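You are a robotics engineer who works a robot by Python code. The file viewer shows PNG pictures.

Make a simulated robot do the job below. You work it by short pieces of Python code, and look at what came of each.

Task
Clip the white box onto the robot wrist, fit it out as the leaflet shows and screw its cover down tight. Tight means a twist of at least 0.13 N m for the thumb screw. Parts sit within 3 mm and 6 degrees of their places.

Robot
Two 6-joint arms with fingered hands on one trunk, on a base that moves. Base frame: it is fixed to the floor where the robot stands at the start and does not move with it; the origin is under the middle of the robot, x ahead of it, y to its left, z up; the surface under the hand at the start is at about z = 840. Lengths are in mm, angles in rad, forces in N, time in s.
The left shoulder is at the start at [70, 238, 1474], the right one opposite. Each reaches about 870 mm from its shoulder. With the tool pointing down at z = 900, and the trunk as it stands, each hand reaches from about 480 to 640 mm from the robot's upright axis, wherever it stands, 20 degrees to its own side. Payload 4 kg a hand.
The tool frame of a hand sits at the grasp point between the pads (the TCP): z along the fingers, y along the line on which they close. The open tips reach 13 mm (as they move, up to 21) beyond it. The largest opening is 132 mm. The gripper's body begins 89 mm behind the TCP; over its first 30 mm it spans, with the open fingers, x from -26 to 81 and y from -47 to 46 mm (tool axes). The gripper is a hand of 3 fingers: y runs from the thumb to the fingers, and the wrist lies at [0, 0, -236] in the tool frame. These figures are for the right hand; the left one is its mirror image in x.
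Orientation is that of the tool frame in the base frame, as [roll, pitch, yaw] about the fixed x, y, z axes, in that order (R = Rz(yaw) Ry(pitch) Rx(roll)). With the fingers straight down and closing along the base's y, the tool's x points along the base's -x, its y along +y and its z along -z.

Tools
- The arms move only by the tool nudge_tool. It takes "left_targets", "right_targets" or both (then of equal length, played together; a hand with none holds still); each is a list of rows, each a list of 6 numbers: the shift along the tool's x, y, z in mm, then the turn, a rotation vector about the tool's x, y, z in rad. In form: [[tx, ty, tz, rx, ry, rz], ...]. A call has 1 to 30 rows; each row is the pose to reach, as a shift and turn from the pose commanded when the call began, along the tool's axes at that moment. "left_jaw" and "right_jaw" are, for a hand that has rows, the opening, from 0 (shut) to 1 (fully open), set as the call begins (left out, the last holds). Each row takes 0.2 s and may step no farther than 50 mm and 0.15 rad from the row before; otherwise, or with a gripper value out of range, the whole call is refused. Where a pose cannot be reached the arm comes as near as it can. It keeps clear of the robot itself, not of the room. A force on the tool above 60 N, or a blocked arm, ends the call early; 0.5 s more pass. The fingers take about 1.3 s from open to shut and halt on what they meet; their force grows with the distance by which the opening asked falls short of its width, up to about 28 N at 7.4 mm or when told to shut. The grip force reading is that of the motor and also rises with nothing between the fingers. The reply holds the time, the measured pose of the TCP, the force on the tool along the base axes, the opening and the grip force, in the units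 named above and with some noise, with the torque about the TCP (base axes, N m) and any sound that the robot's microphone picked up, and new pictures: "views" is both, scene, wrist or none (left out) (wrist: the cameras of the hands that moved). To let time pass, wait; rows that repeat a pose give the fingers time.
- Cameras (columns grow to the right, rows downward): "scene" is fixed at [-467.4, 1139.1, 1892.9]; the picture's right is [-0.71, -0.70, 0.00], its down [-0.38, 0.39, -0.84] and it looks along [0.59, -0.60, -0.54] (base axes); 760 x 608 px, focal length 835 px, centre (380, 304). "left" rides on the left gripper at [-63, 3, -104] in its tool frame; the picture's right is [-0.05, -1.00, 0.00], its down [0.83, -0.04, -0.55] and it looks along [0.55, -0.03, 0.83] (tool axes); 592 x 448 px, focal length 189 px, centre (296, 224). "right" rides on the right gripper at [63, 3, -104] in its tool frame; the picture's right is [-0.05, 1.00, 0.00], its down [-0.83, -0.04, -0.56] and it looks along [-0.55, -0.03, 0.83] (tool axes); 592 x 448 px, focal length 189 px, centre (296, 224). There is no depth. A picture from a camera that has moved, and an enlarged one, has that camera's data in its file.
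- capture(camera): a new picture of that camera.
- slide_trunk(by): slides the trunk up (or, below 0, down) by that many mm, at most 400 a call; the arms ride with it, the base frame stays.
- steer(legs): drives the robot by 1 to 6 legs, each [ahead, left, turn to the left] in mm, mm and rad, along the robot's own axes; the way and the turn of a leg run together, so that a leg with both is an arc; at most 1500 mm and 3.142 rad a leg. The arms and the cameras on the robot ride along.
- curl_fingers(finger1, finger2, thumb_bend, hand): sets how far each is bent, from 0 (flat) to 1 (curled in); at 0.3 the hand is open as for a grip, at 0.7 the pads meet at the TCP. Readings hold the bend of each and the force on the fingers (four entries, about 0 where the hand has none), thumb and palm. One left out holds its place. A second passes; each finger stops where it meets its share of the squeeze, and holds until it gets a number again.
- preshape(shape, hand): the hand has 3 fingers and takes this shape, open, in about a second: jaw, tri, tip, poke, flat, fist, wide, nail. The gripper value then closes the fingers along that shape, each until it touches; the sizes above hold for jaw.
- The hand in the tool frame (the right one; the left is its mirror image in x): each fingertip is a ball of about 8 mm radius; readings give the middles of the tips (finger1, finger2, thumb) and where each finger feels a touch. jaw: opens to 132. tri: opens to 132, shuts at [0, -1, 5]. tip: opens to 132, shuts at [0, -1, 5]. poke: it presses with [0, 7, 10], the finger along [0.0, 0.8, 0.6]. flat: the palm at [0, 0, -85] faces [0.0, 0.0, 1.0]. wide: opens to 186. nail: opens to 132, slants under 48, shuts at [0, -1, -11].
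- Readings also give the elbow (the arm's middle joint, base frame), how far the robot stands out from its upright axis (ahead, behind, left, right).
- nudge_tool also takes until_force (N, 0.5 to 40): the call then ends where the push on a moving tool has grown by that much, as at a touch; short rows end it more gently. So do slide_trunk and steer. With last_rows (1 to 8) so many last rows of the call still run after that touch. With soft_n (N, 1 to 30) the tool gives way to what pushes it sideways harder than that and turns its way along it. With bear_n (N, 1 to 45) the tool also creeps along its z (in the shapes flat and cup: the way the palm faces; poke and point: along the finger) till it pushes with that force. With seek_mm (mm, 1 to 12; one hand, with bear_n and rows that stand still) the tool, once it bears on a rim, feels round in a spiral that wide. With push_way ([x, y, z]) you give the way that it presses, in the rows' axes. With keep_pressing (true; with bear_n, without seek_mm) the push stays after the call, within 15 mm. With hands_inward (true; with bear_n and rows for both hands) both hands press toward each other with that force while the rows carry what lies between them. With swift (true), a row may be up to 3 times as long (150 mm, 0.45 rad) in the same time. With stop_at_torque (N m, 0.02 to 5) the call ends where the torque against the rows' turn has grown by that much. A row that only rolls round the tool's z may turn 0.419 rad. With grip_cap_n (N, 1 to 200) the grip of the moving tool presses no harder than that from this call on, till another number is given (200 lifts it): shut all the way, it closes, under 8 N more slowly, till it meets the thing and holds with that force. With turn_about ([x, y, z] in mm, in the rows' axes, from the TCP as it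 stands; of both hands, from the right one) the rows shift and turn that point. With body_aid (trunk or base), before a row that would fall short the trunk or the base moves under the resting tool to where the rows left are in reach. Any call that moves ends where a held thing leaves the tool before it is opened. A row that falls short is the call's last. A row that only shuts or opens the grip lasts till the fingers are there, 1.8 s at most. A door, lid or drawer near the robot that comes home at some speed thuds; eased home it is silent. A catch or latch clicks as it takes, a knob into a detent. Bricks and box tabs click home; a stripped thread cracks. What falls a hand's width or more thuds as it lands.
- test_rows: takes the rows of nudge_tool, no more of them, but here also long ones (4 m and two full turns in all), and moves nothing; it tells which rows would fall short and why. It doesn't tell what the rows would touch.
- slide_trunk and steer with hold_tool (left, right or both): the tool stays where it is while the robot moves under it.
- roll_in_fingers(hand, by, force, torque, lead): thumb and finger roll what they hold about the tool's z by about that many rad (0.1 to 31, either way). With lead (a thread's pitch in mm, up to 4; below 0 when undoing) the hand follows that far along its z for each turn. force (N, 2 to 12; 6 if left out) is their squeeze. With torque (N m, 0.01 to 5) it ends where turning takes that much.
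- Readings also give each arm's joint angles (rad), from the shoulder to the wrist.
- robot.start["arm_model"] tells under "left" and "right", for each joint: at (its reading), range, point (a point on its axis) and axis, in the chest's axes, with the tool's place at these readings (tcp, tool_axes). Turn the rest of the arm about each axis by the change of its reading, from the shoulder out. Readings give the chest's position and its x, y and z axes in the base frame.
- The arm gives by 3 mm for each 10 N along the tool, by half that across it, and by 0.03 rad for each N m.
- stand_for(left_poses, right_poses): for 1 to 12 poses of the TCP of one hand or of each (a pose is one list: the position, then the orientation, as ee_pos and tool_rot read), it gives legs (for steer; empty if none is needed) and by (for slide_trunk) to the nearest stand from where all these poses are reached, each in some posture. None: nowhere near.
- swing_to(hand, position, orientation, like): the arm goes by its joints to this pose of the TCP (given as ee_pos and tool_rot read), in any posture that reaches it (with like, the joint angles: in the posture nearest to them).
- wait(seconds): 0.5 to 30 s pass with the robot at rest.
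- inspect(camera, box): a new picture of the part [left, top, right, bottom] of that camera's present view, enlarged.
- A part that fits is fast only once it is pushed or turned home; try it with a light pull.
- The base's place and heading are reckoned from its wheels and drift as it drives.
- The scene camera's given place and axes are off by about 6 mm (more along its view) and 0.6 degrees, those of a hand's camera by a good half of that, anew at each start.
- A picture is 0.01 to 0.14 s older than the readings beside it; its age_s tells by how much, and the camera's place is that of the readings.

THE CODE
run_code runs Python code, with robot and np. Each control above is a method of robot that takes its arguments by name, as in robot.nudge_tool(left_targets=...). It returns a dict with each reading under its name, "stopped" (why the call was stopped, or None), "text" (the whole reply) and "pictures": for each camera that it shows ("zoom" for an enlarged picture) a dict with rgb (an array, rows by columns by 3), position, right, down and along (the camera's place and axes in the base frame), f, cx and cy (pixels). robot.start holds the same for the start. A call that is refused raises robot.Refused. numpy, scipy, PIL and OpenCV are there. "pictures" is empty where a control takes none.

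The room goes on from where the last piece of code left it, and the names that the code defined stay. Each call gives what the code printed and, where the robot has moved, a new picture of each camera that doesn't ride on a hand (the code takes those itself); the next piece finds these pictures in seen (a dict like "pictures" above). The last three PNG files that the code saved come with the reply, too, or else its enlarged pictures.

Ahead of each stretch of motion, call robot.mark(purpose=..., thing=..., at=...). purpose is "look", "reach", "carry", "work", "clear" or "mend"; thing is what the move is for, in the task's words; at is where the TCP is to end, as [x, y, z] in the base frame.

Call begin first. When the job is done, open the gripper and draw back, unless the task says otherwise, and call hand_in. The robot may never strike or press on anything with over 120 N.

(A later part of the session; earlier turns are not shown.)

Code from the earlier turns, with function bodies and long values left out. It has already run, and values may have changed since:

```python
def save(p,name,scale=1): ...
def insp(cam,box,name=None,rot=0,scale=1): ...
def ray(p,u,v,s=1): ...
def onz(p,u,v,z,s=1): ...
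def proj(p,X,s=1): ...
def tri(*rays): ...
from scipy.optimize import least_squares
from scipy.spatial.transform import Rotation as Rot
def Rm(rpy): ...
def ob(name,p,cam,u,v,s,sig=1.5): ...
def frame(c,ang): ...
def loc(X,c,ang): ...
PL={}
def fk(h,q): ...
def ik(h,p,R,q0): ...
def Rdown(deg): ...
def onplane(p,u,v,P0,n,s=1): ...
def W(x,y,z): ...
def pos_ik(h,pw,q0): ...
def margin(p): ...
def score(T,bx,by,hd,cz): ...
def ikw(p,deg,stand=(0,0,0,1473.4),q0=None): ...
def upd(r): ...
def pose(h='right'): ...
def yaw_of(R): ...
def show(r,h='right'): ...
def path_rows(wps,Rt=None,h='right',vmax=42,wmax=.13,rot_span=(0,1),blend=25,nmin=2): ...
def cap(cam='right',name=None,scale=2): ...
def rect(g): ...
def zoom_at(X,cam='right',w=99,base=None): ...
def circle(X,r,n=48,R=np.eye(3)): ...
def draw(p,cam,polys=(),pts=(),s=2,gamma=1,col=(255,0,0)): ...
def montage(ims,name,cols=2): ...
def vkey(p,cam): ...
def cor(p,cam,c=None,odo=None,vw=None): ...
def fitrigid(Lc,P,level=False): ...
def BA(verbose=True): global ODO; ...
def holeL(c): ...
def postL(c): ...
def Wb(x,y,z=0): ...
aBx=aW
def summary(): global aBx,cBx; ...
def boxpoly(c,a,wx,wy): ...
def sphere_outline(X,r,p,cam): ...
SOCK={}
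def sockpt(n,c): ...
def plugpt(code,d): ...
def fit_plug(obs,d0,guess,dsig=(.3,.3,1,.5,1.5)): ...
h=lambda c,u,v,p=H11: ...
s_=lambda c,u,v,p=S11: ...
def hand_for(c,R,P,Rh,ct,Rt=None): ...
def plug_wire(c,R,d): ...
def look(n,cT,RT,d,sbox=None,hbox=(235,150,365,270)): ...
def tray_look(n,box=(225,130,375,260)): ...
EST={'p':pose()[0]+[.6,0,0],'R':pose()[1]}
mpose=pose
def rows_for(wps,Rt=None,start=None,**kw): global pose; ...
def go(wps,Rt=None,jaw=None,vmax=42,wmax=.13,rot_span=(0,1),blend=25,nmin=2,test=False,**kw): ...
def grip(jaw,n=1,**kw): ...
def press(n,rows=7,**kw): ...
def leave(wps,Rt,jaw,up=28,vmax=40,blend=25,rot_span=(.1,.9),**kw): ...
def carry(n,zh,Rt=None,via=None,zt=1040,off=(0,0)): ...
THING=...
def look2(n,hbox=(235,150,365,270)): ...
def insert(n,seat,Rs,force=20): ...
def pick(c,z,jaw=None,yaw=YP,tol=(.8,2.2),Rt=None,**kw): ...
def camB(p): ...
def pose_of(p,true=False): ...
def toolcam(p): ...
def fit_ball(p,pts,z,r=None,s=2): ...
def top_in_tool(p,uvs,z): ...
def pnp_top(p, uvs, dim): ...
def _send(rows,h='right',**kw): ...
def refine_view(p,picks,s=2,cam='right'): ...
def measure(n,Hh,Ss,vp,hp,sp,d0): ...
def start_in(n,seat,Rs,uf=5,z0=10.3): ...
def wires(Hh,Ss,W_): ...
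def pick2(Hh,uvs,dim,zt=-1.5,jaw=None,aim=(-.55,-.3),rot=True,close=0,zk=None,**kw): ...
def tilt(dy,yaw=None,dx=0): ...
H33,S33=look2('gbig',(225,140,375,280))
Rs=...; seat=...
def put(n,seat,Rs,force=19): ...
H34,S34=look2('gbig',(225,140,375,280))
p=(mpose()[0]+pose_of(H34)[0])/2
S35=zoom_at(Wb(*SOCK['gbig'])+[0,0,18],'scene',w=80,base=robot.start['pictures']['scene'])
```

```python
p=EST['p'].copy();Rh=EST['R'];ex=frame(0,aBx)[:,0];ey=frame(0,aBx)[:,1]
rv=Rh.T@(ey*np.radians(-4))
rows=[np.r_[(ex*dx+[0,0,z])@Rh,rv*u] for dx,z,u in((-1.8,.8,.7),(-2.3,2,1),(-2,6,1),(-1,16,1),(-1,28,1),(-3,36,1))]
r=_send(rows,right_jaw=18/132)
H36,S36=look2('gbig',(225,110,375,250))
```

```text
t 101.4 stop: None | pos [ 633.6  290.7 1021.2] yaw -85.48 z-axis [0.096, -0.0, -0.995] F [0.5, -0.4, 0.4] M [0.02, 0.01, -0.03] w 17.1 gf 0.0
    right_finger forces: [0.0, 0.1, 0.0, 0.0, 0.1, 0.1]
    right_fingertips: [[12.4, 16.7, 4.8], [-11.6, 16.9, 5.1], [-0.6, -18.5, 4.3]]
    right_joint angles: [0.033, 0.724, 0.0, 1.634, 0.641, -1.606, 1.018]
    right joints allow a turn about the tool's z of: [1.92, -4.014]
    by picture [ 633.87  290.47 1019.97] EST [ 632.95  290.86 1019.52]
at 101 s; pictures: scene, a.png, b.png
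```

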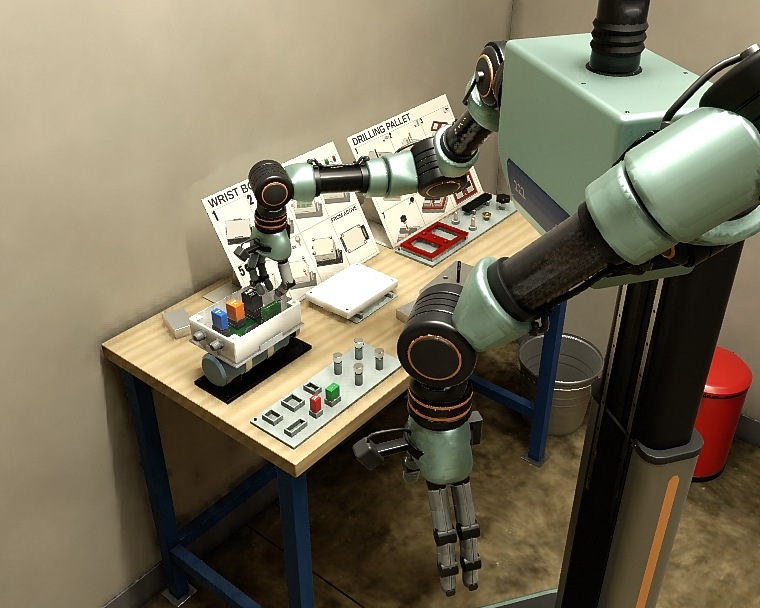

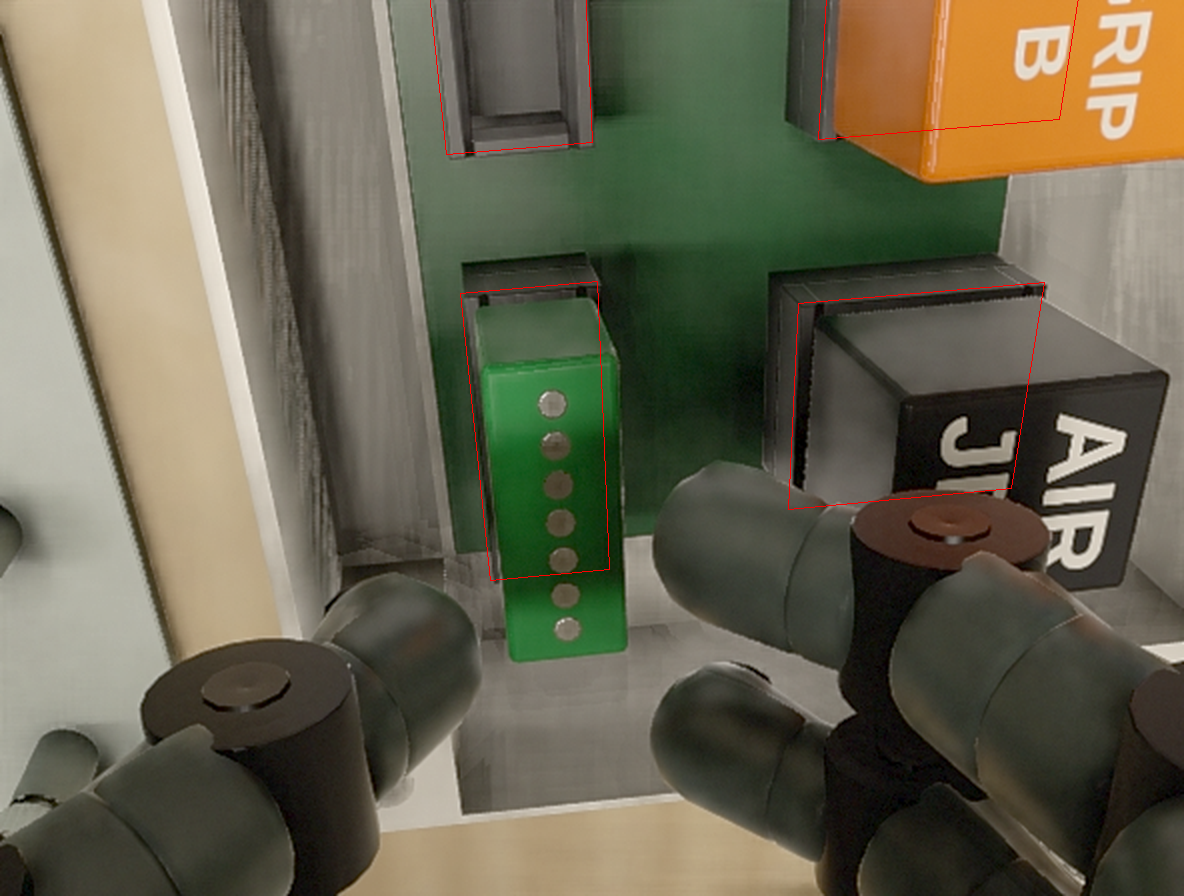

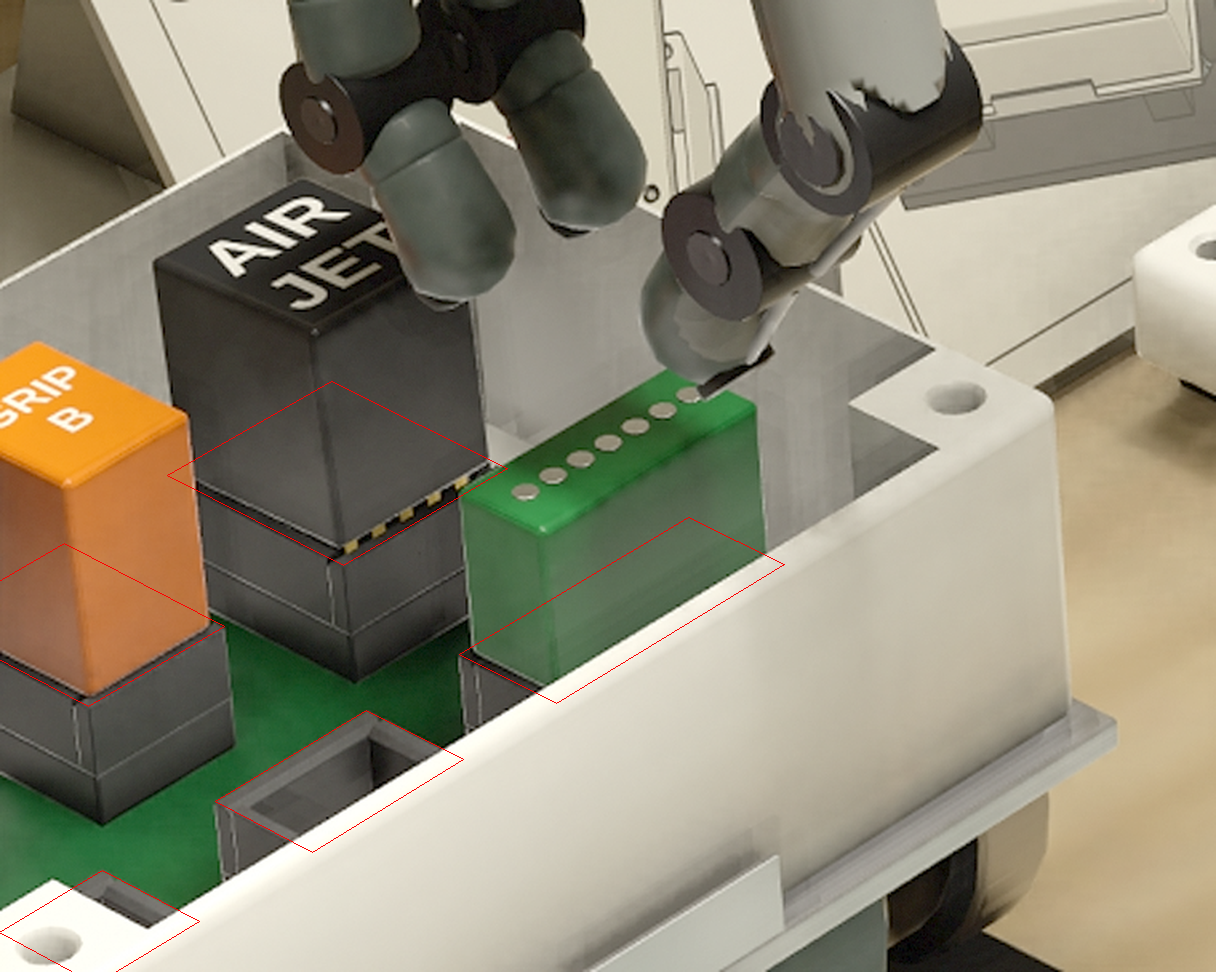

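```python
t=Wb(SOCK['black'][0]-.5,SOCK['black'][1]);t[2]=1005
robot.mark(purpose='mend',thing='black relay',at=[float(x) for x in t])
r=go([t+[-6,0,13],t+[0,0,4]],Rdown(aBx-90),jaw=1/132,vmax=20,blend=10)
r=press(19,8)
H37,S37=look2('gbig',(225,110,375,250))
```

```text
t 103.5 stop: None | pos [ 688.8  294.1 1008.7] yaw -85.23 z-axis [-0.012, -0.001, -1.0] F [-0.3, -0.4, 0.0] M [-0.01, 0.0, 0.0] w 0.2 gf 28.4
    right_finger forces: [0.0, 0.0, 0.0, 0.0, 0.1, 0.0]
    right_fingertips: [[12.4, 2.6, 3.0], [-11.9, 2.0, 4.1], [0.2, 0.0, 1.8]]
    right_joint angles: [0.262, 0.698, 0.0, 1.262, 0.679, -1.599, 0.778]
    right joints allow a turn about the tool's z of: [2.094, -3.665]
    by picture [ 688.12  295.81 1008.53] EST [ 687.89  296.05 1008.92]
t 105.7 stop: None | pos [ 687.6  296.  1004.9] yaw -85.18 z-axis [-0.003, 0.001, -1.0] F [0.7, -2.9, 18.9] M [0.0, 0.0, 0.01] w 0.2 gf 27.9
    right_mean force: [0.15, -2.11, 14.86]
    right_finger forces: [0.0, 0.0, 0.1, 0.0, 0.1, 0.1]
    right_fingertips: [[12.3, 1.5, 2.0], [-11.9, 0.3, 2.1], [-0.1, 0.6, 1.0]]
    right_joint angles: [0.272, 0.684, 0.0, 1.239, 0.658, -1.585, 0.766]
    right joints allow a turn about the tool's z of: [2.094, -3.665]
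    by picture [ 688.91  295.78 1004.1 ] EST [688.15 296.32 994.67]
at 106 s; pictures: scene, a.png, b.png
```

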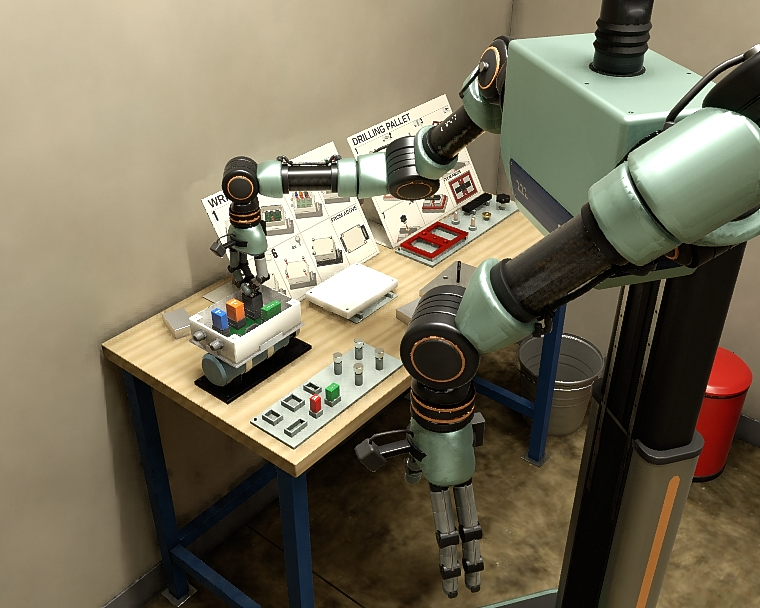

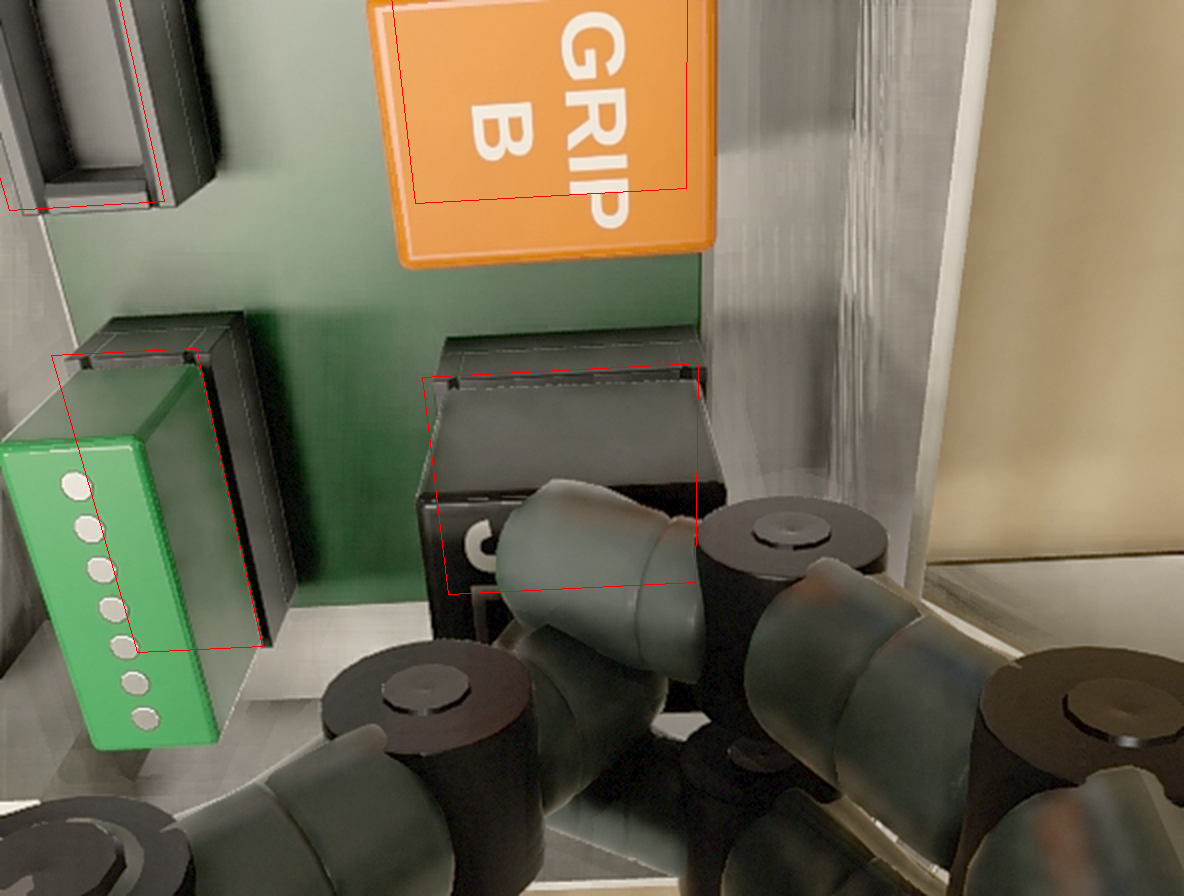

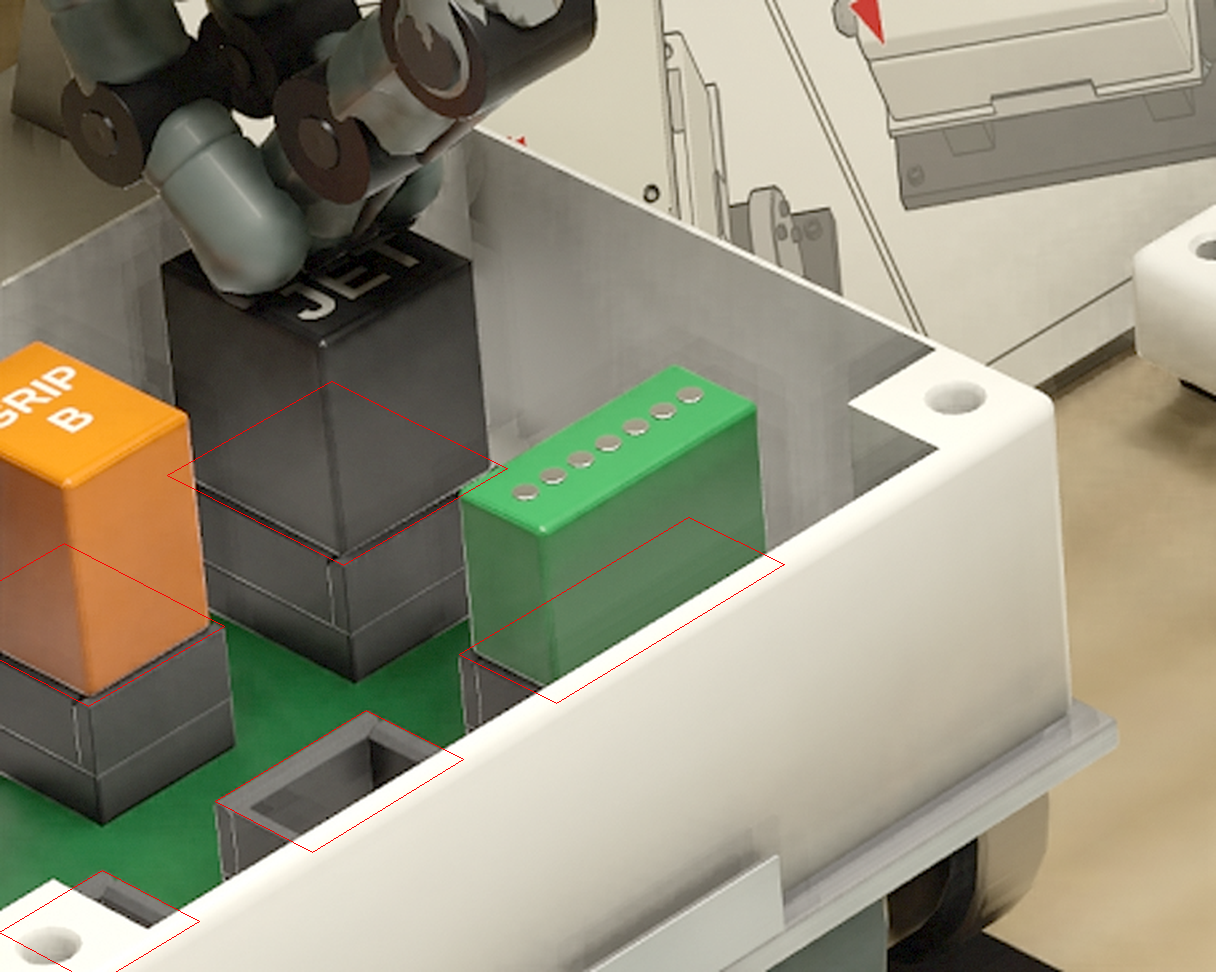

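```python
def leave(wps,Rt,jaw,up=28,vmax=40,blend=25,rot_span=(.1,.9),pre=(0,1,8),side=(0,0),**kw):
    p=(mpose()[0]+pose_of(cap())[0])/2+[side[0],side[1],0]
    rows=[np.r_[(p+[0,0,z]-EST['p'])@EST['R'],0,0,0] for z in pre]
    rows+=rows_for(([p+[0,0,up]] if up else [])+list(wps),Rt,start=p+[0,0,pre[-1]],vmax=vmax,blend=blend,rot_span=rot_span)
    if jaw is not None: kw['right_jaw']=float(jaw)
    return _send(rows,**kw)
o=PL['gsmall']
robot.mark(purpose='reach',thing='short green plug',at=[float(o[0]),float(o[1]),884])
r=leave([[670,296,1020],[545,298,1012],np.r_[o[:2]+[-4,0],950],np.r_[o[:2]+[-2,0],903]],tilt(-6),24/132,up=0,pre=(4,))
H38=tray_look('gsmall')
```

```text
t 109.3 stop: None | pos [451.6 299.8 907.3] yaw -85.25 z-axis [0.093, 0.011, -0.996] F [0.8, 0.3, 0.3] M [0.0, 0.04, 0.0] w 23.3 gf 0.1
    right_finger forces: [0.0, 0.0, 0.1, 0.0, 0.0, 0.0]
    right_fingertips: [[12.3, 18.4, 5.8], [-11.3, 19.3, 5.3], [-0.2, -21.0, 4.4]]
    right_joint angles: [-0.229, 0.209, 0.0, 1.78, 0.127, -1.496, 1.021]
    right joints allow a turn about the tool's z of: [1.92, -4.014]
    by picture [452.15 299.69 907.94] EST [452.16 299.52 905.77]
at 109 s; pictures: scene, a.png
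```

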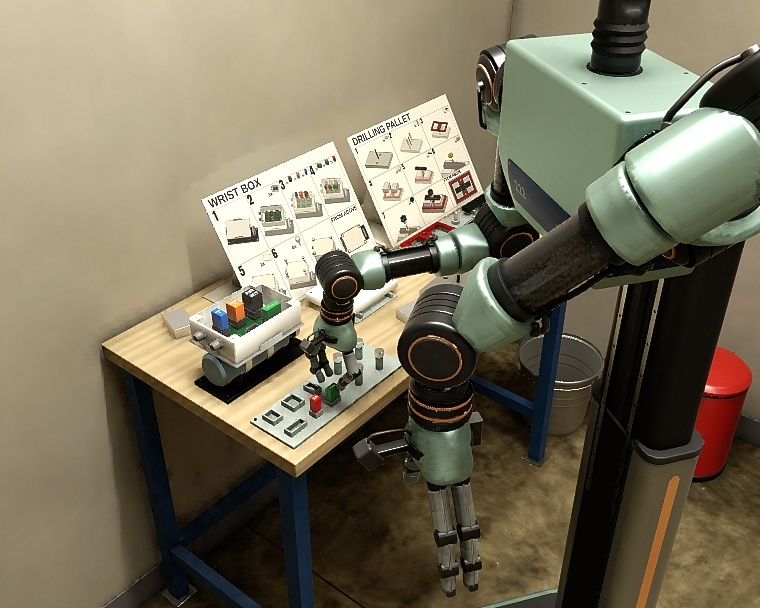

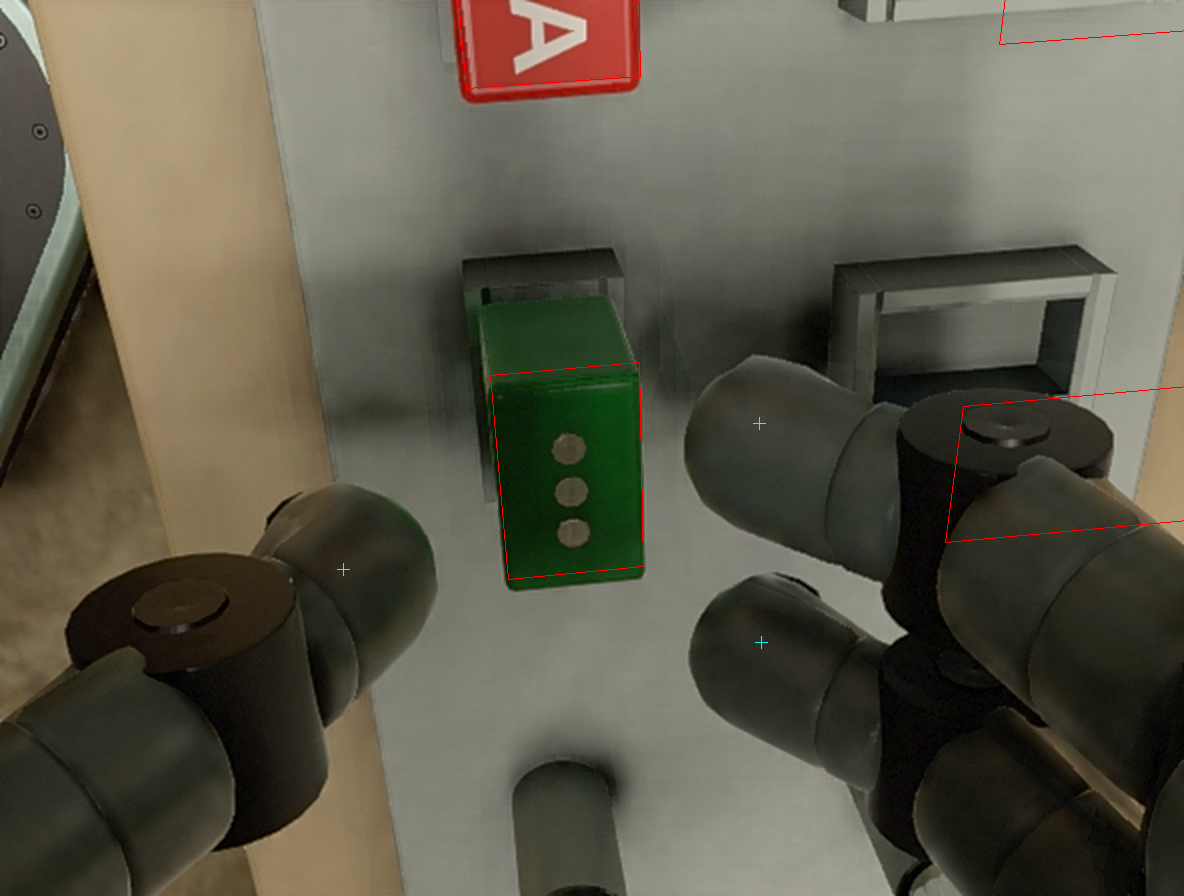

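```python
def pnp_world(p,uvs,dim,ztop):
    # level rectangle (nl,fl,fr,nr), returns its centre relative to the TCP, in base axes, and its heading
    q=cor(p,'right',vw=np.zeros(6));P,Rh=pose_of(p);zk=ztop-.4-(P[2]+mpose()[0][2])/2
    L=np.array([[-1,1,0],[1,1,0],[1,-1,0],[-1,-1,0]])*[dim[0]/2,dim[1]/2,0]
    r=least_squares(lambda x:np.r_[(proj(q,P+x[:3]+L@frame(0,x[3]).T,2)-uvs).ravel()/1.5,(x[2]-zk)/.8],[0,0,zk,4.7])
    print('rel',r.x,'prior z',zk,'res',np.abs(r.fun[:8]).max()*1.5);return r.x[:3],r.x[3],Rh
def come_down(rel,Rh,depth,jaw=None,aim=(-.55,-.3),dyaw=0):
    # the point 'depth' under the top is to lie at tool [aim, 4.3]
    d=(rel-[0,0,depth])-Rh@np.array([aim[0],aim[1],4.3])
    rows=[np.r_[np.r_[d[:2]*u,d[2]*v]@Rh,Rh.T@[0,0,np.radians(dyaw)*u]] for u,v in((.5,.17),(1,.52),(1,.86),(1,1))]
    return _send(rows,until_force=4,**({} if jaw is None else {'right_jaw':jaw/132}))
rel,a,Rh=pnp_world(H38,[(489,381),(638,368),(644,579),(507,592)],(15.3,24.3),PL['gsmall'][2])
r=come_down(rel,Rh,5.3)
H39=insp('right',[235,150,365,270]);draw(H39,'right',[],gamma=.6).save('a.png')
```

```text
rel [  2.08  -0.48 -21.76   4.76] prior z -23.89762380133459 res 2.9223742182764454
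t 110.7 stop: None | pos [452.9 300.  884.1] yaw -85.25 z-axis [0.091, 0.011, -0.996] F [0.9, 0.3, 0.2] M [-0.02, -0.01, 0.02] w 23.3 gf 0.0
    right_finger forces: [0.0, 0.1, 0.0, 0.0, 0.0, 0.0]
    right_fingertips: [[12.3, 18.4, 5.8], [-11.3, 19.3, 5.3], [-0.2, -21.0, 4.4]]
    right_joint angles: [-0.215, 0.194, 0.0, 1.696, 0.115, -1.426, 1.007]
    right joints allow a turn about the tool's z of: [1.92, -4.014]
    by picture [454.46 300.48 882.77] EST [454.13 299.72 883.11]
at 111 s; pictures: scene, a.png
```

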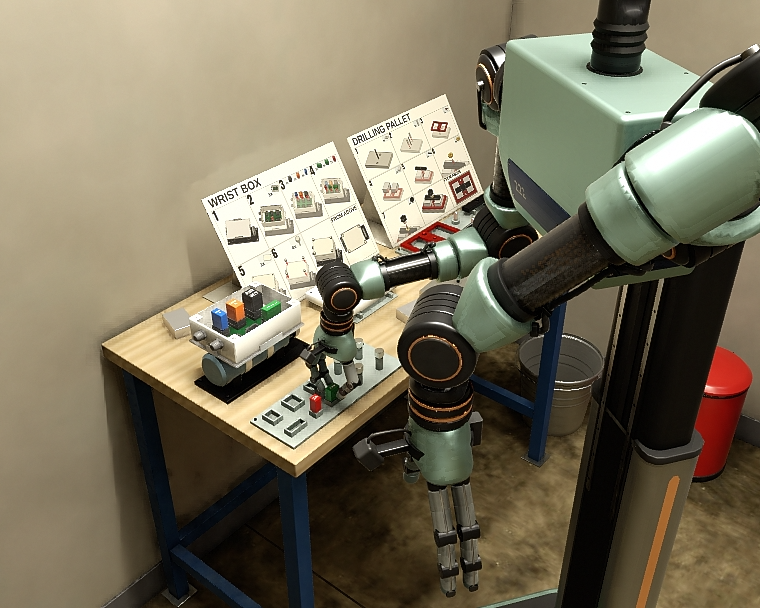

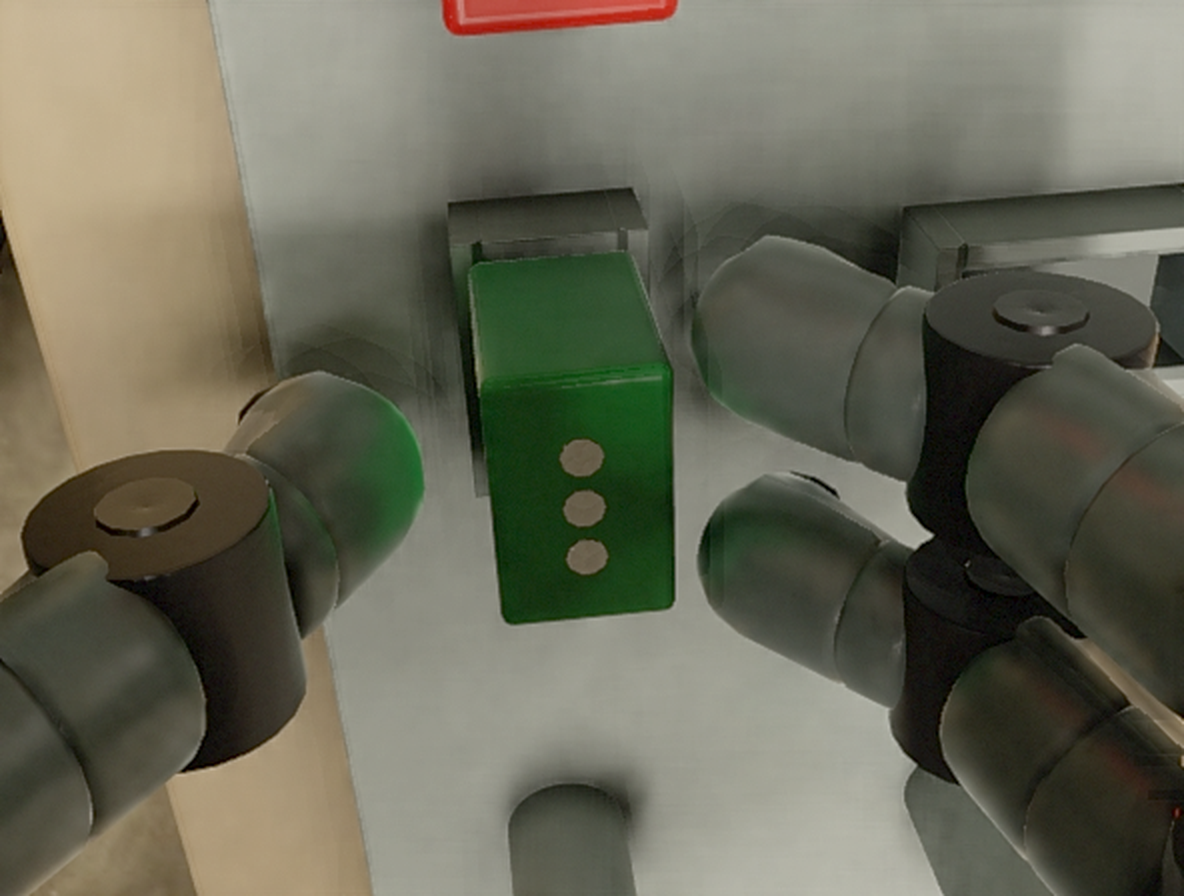

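```python
rel,a,Rh=pnp_world(H39,[(480,380),(672,362),(675,609),(504,626)],(15.3,24.3),PL['gsmall'][2])
eT=(rel-[0,0,5])@Rh;print('grip point in tool',eT)
if abs(eT[0]+.55)<1.1:
    r=grip(0)
    H40=insp('right',[235,150,365,270]);draw(H40,'right',[],gamma=.6).save('a.png')
```

```text
rel [ 1.16 -0.52  1.56  4.92] prior z 0.2872953854586058 res 0.9479168494696069
grip point in tool [-0.61  0.8   3.53]
t 111.9 stop: None | pos [453.4 300.  884.2] yaw -85.25 z-axis [0.093, 0.011, -0.996] F [0.1, -0.3, -0.1] M [0.02, 0.03, 0.01] w 11.9 gf 27.8
    right_mean force: [0.23, -0.11, 0.19]
    right_finger forces: [13.5, 13.3, 0.0, 0.0, 26.5, 0.0]
    right_fingertips: [[11.7, 13.3, 5.1], [-11.9, 12.8, 4.7], [0.4, -14.5, 2.6]]
    right_touch: [[10.9, 8.0, 4.8], [-12.2, 7.7, 6.0], [0.1, -7.3, 4.7]]
    right_joint angles: [-0.215, 0.195, 0.0, 1.696, 0.113, -1.426, 1.009]
    right joints allow a turn about the tool's z of: [1.92, -4.014]
    by picture [454.84 300.42 882.86] EST [454.13 299.72 883.11]
at 112 s; pictures: scene, a.png
```

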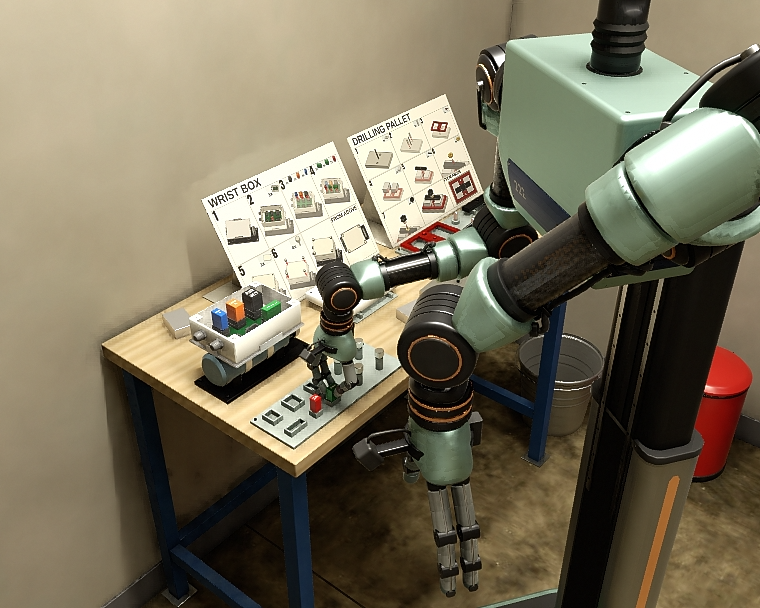

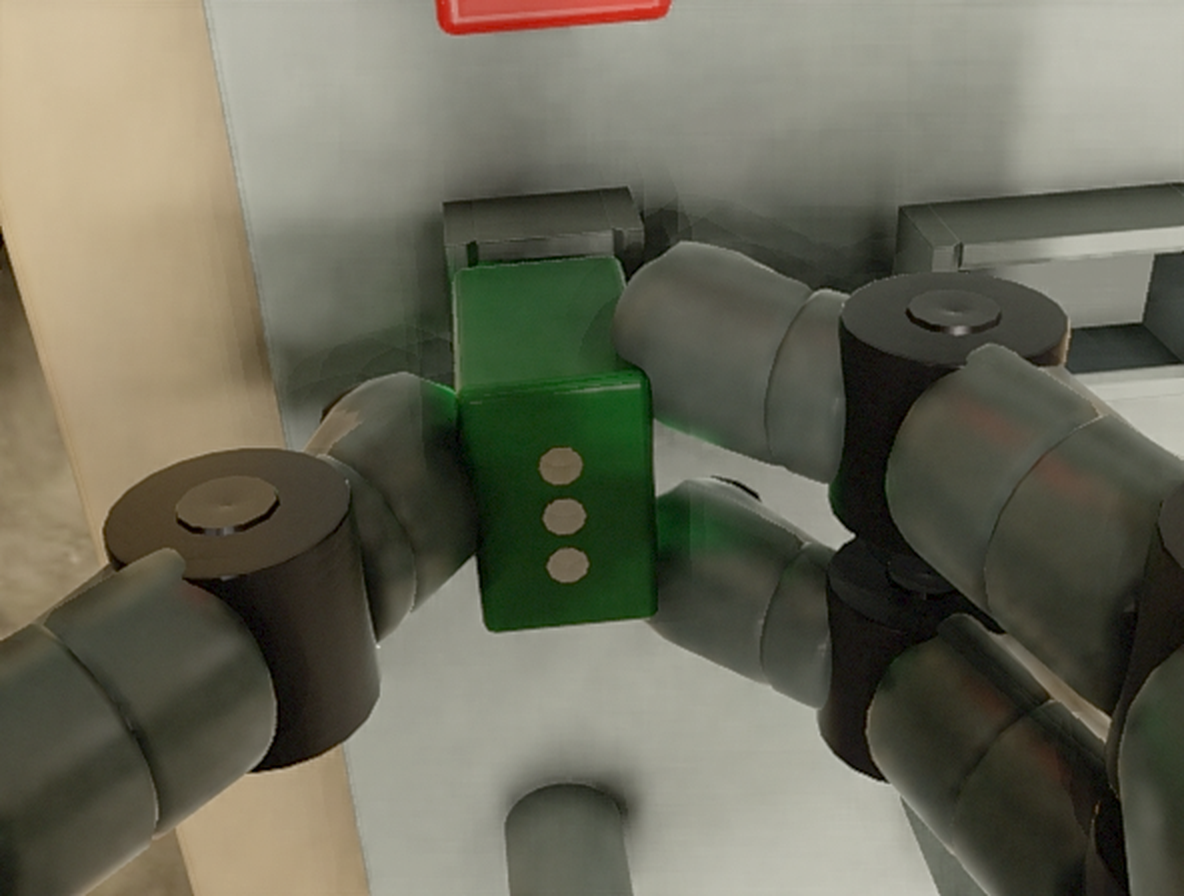

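```python
r=carry('gsmall',996,Rt=tilt(-6,aBx-90-.3),zt=1030,off=(0,1))
H41,S41=look2('gsmall',(225,140,375,280))
```

```text
10 every row is in reach
t 114.7 stop: None | pos [630.9 341.5 994.6] yaw -85.62 z-axis [0.098, 0.005, -0.995] F [-0.5, 0.8, -0.3] M [-0.02, 0.03, -0.02] w 12.1 gf 28.0
    right_finger forces: [13.8, 13.4, 0.0, 0.0, 27.0, 0.0]
    right_fingertips: [[11.7, 13.3, 5.1], [-11.9, 12.8, 4.7], [0.4, -14.5, 2.6]]
    right_touch: [[10.6, 8.3, 5.7], [-13.1, 7.9, 4.2], [0.0, -7.9, 3.9]]
    right_joint angles: [0.192, 0.524, 0.0, 1.468, 0.435, -1.614, 0.923]
    right joints allow a turn about the tool's z of: [2.094, -3.84]
    by picture [631.68 343.5  994.09] EST [631.3  342.64 995.01]
at 115 s; pictures: scene, a.png, b.png
```

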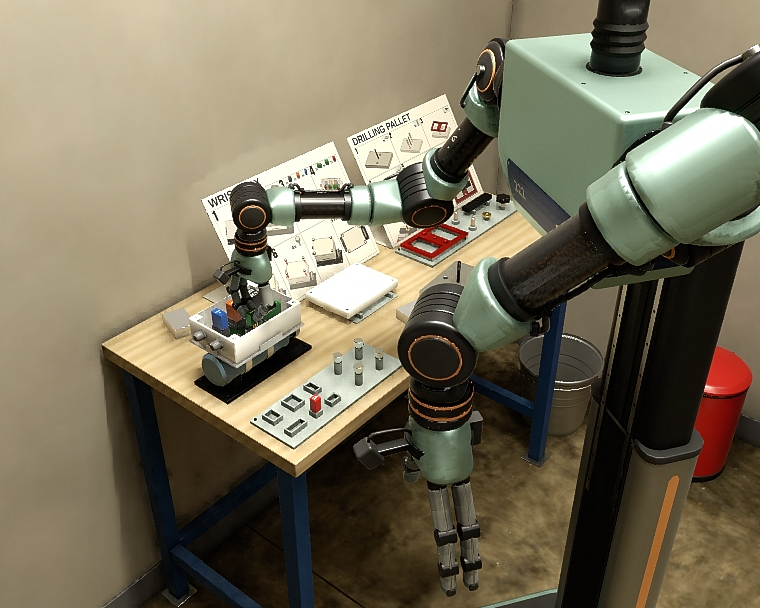

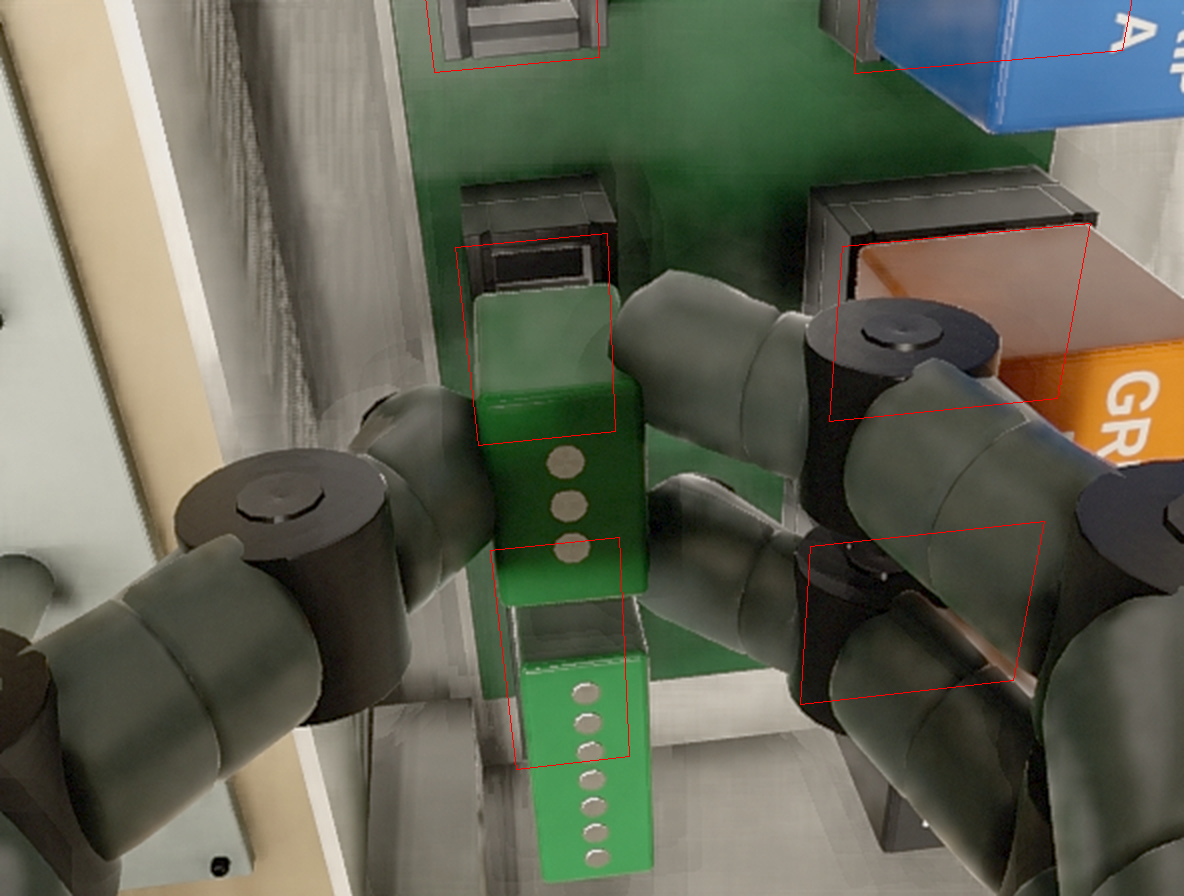

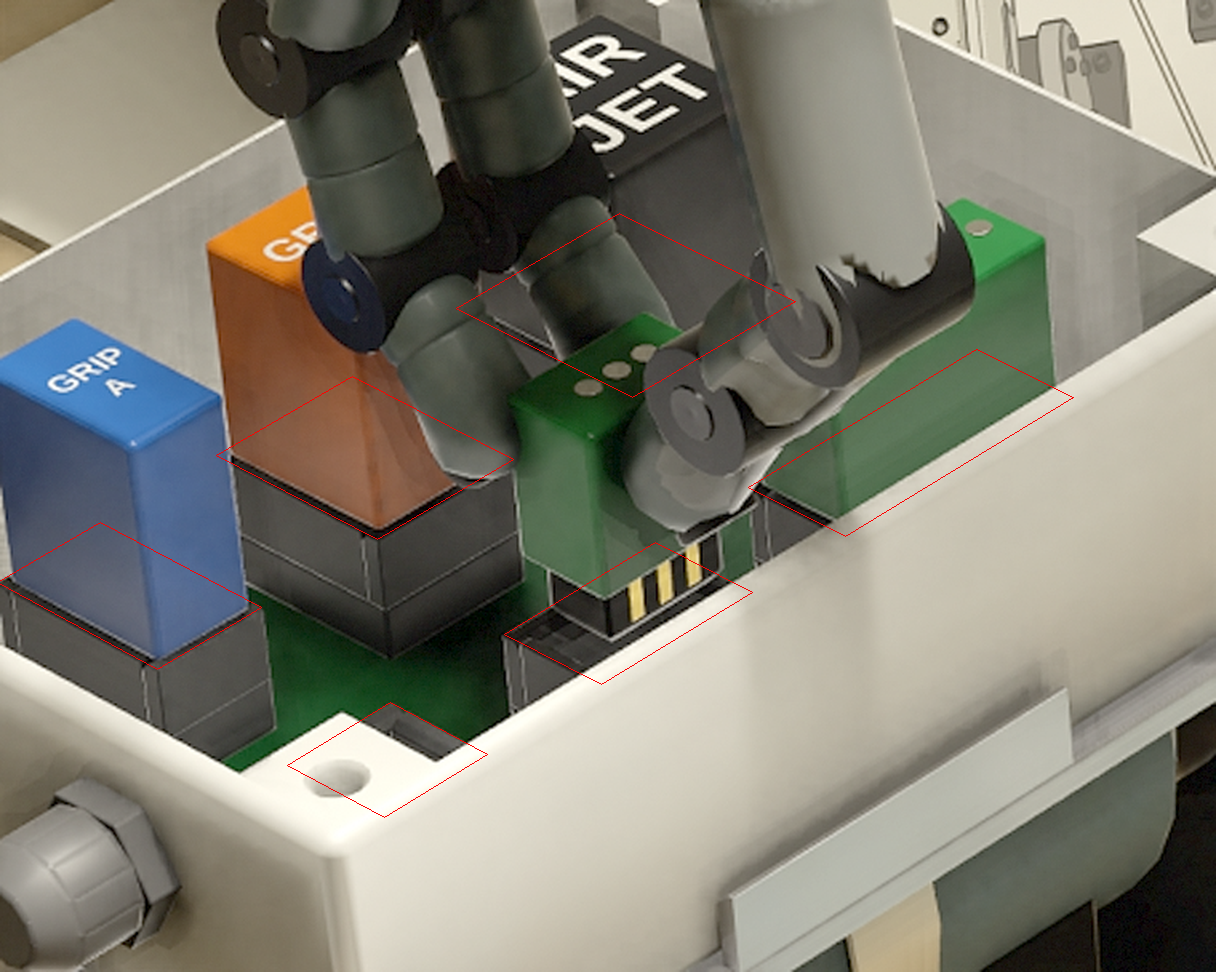

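```python
seat,Rs=measure('gsmall',H41,S41,[('gsmall','nl',465,236),('gsmall','fl',617,222),('orange','nl',851,237),('orange','fl',1098,213),('red','nr',444,61),('red','fr',607,47),('blue','nr',864,62)],
 [('t_nl',473,393),('t_fl',639,376),('t_fr',649,593),('t_nr',503,607),('b_nl',474,296),('b_fl',615,284)],
 [('t_fl',510,399),('t_nl',590,437),('t_fr',646,311),('b_fl',525,561),('b_nl',604,599),('f_fl',553,612),('f_nl',612,640),('f_nr',719,572)],(15.4,24.3,25,2.45,9))
print(Rs[:,2])
```

```text
view [-0.88  1.24 -0.12] [-0.04 -0.03 -0.01] res [-0.75  0.91 -0.94  0.78 -0.3  -0.76  0.48 -0.16 -0.13 -0.29  1.38 -0.51 -0.23  0.64]
true pose [630.68 342.44 994.83] EST [631.3  342.64 995.01]
dims [15.26 24.45 25.16  2.48  9.02] tilt deg [-1.32 -1.62  0.68] maxres px 5.089673071329344
shoulder vs socket [-0.61 -1.33 11.91] foot [-0.36 -1.54  2.9 ] top in tool [-1.41 -0.55 -1.08]
seat [631.92 343.32 982.94] shift [  1.24   0.88 -11.88]
[ 0.07  0.02 -1.  ]
at 115 s; pictures: none, as the robot has not moved
```

```python
D=Rot.from_rotvec(ey*np.radians(-.9)).as_matrix();piv=Wb(*SOCK['gsmall'])-[0,0,5]
seat2=piv+D@(seat-piv);Rs2=D@Rs
dz=start_in('gsmall',seat2,Rs2,uf=6,z0=10.3)
H42,S42=look2('gsmall',(225,140,375,280))
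```

```text
t 116.6 stop: None | pos [631.3 342.9 983.2] yaw -86.24 z-axis [0.087, 0.024, -0.996] F [0.1, 0.9, 0.5] M [-0.01, 0.02, -0.02] w 12.1 gf 28.0
    right_finger forces: [13.8, 13.4, 0.0, 0.0, 27.9, 0.1]
    right_fingertips: [[11.7, 13.3, 5.1], [-11.9, 12.8, 4.7], [0.4, -14.5, 2.6]]
    right_touch: [[10.9, 8.0, 5.1], [-11.9, 8.3, 3.8], [0.5, -7.8, 4.6]]
    right_joint angles: [0.187, 0.525, 0.0, 1.433, 0.459, -1.567, 0.922]
    right joints allow a turn about the tool's z of: [2.094, -3.84]
    by picture [632.2  342.72 983.2 ] EST [631.52 343.19 983.  ]
over seat 0.049922108369969465 [ 0.05 -0.1   0.05]
at 117 s; pictures: scene, a.png, b.png
```

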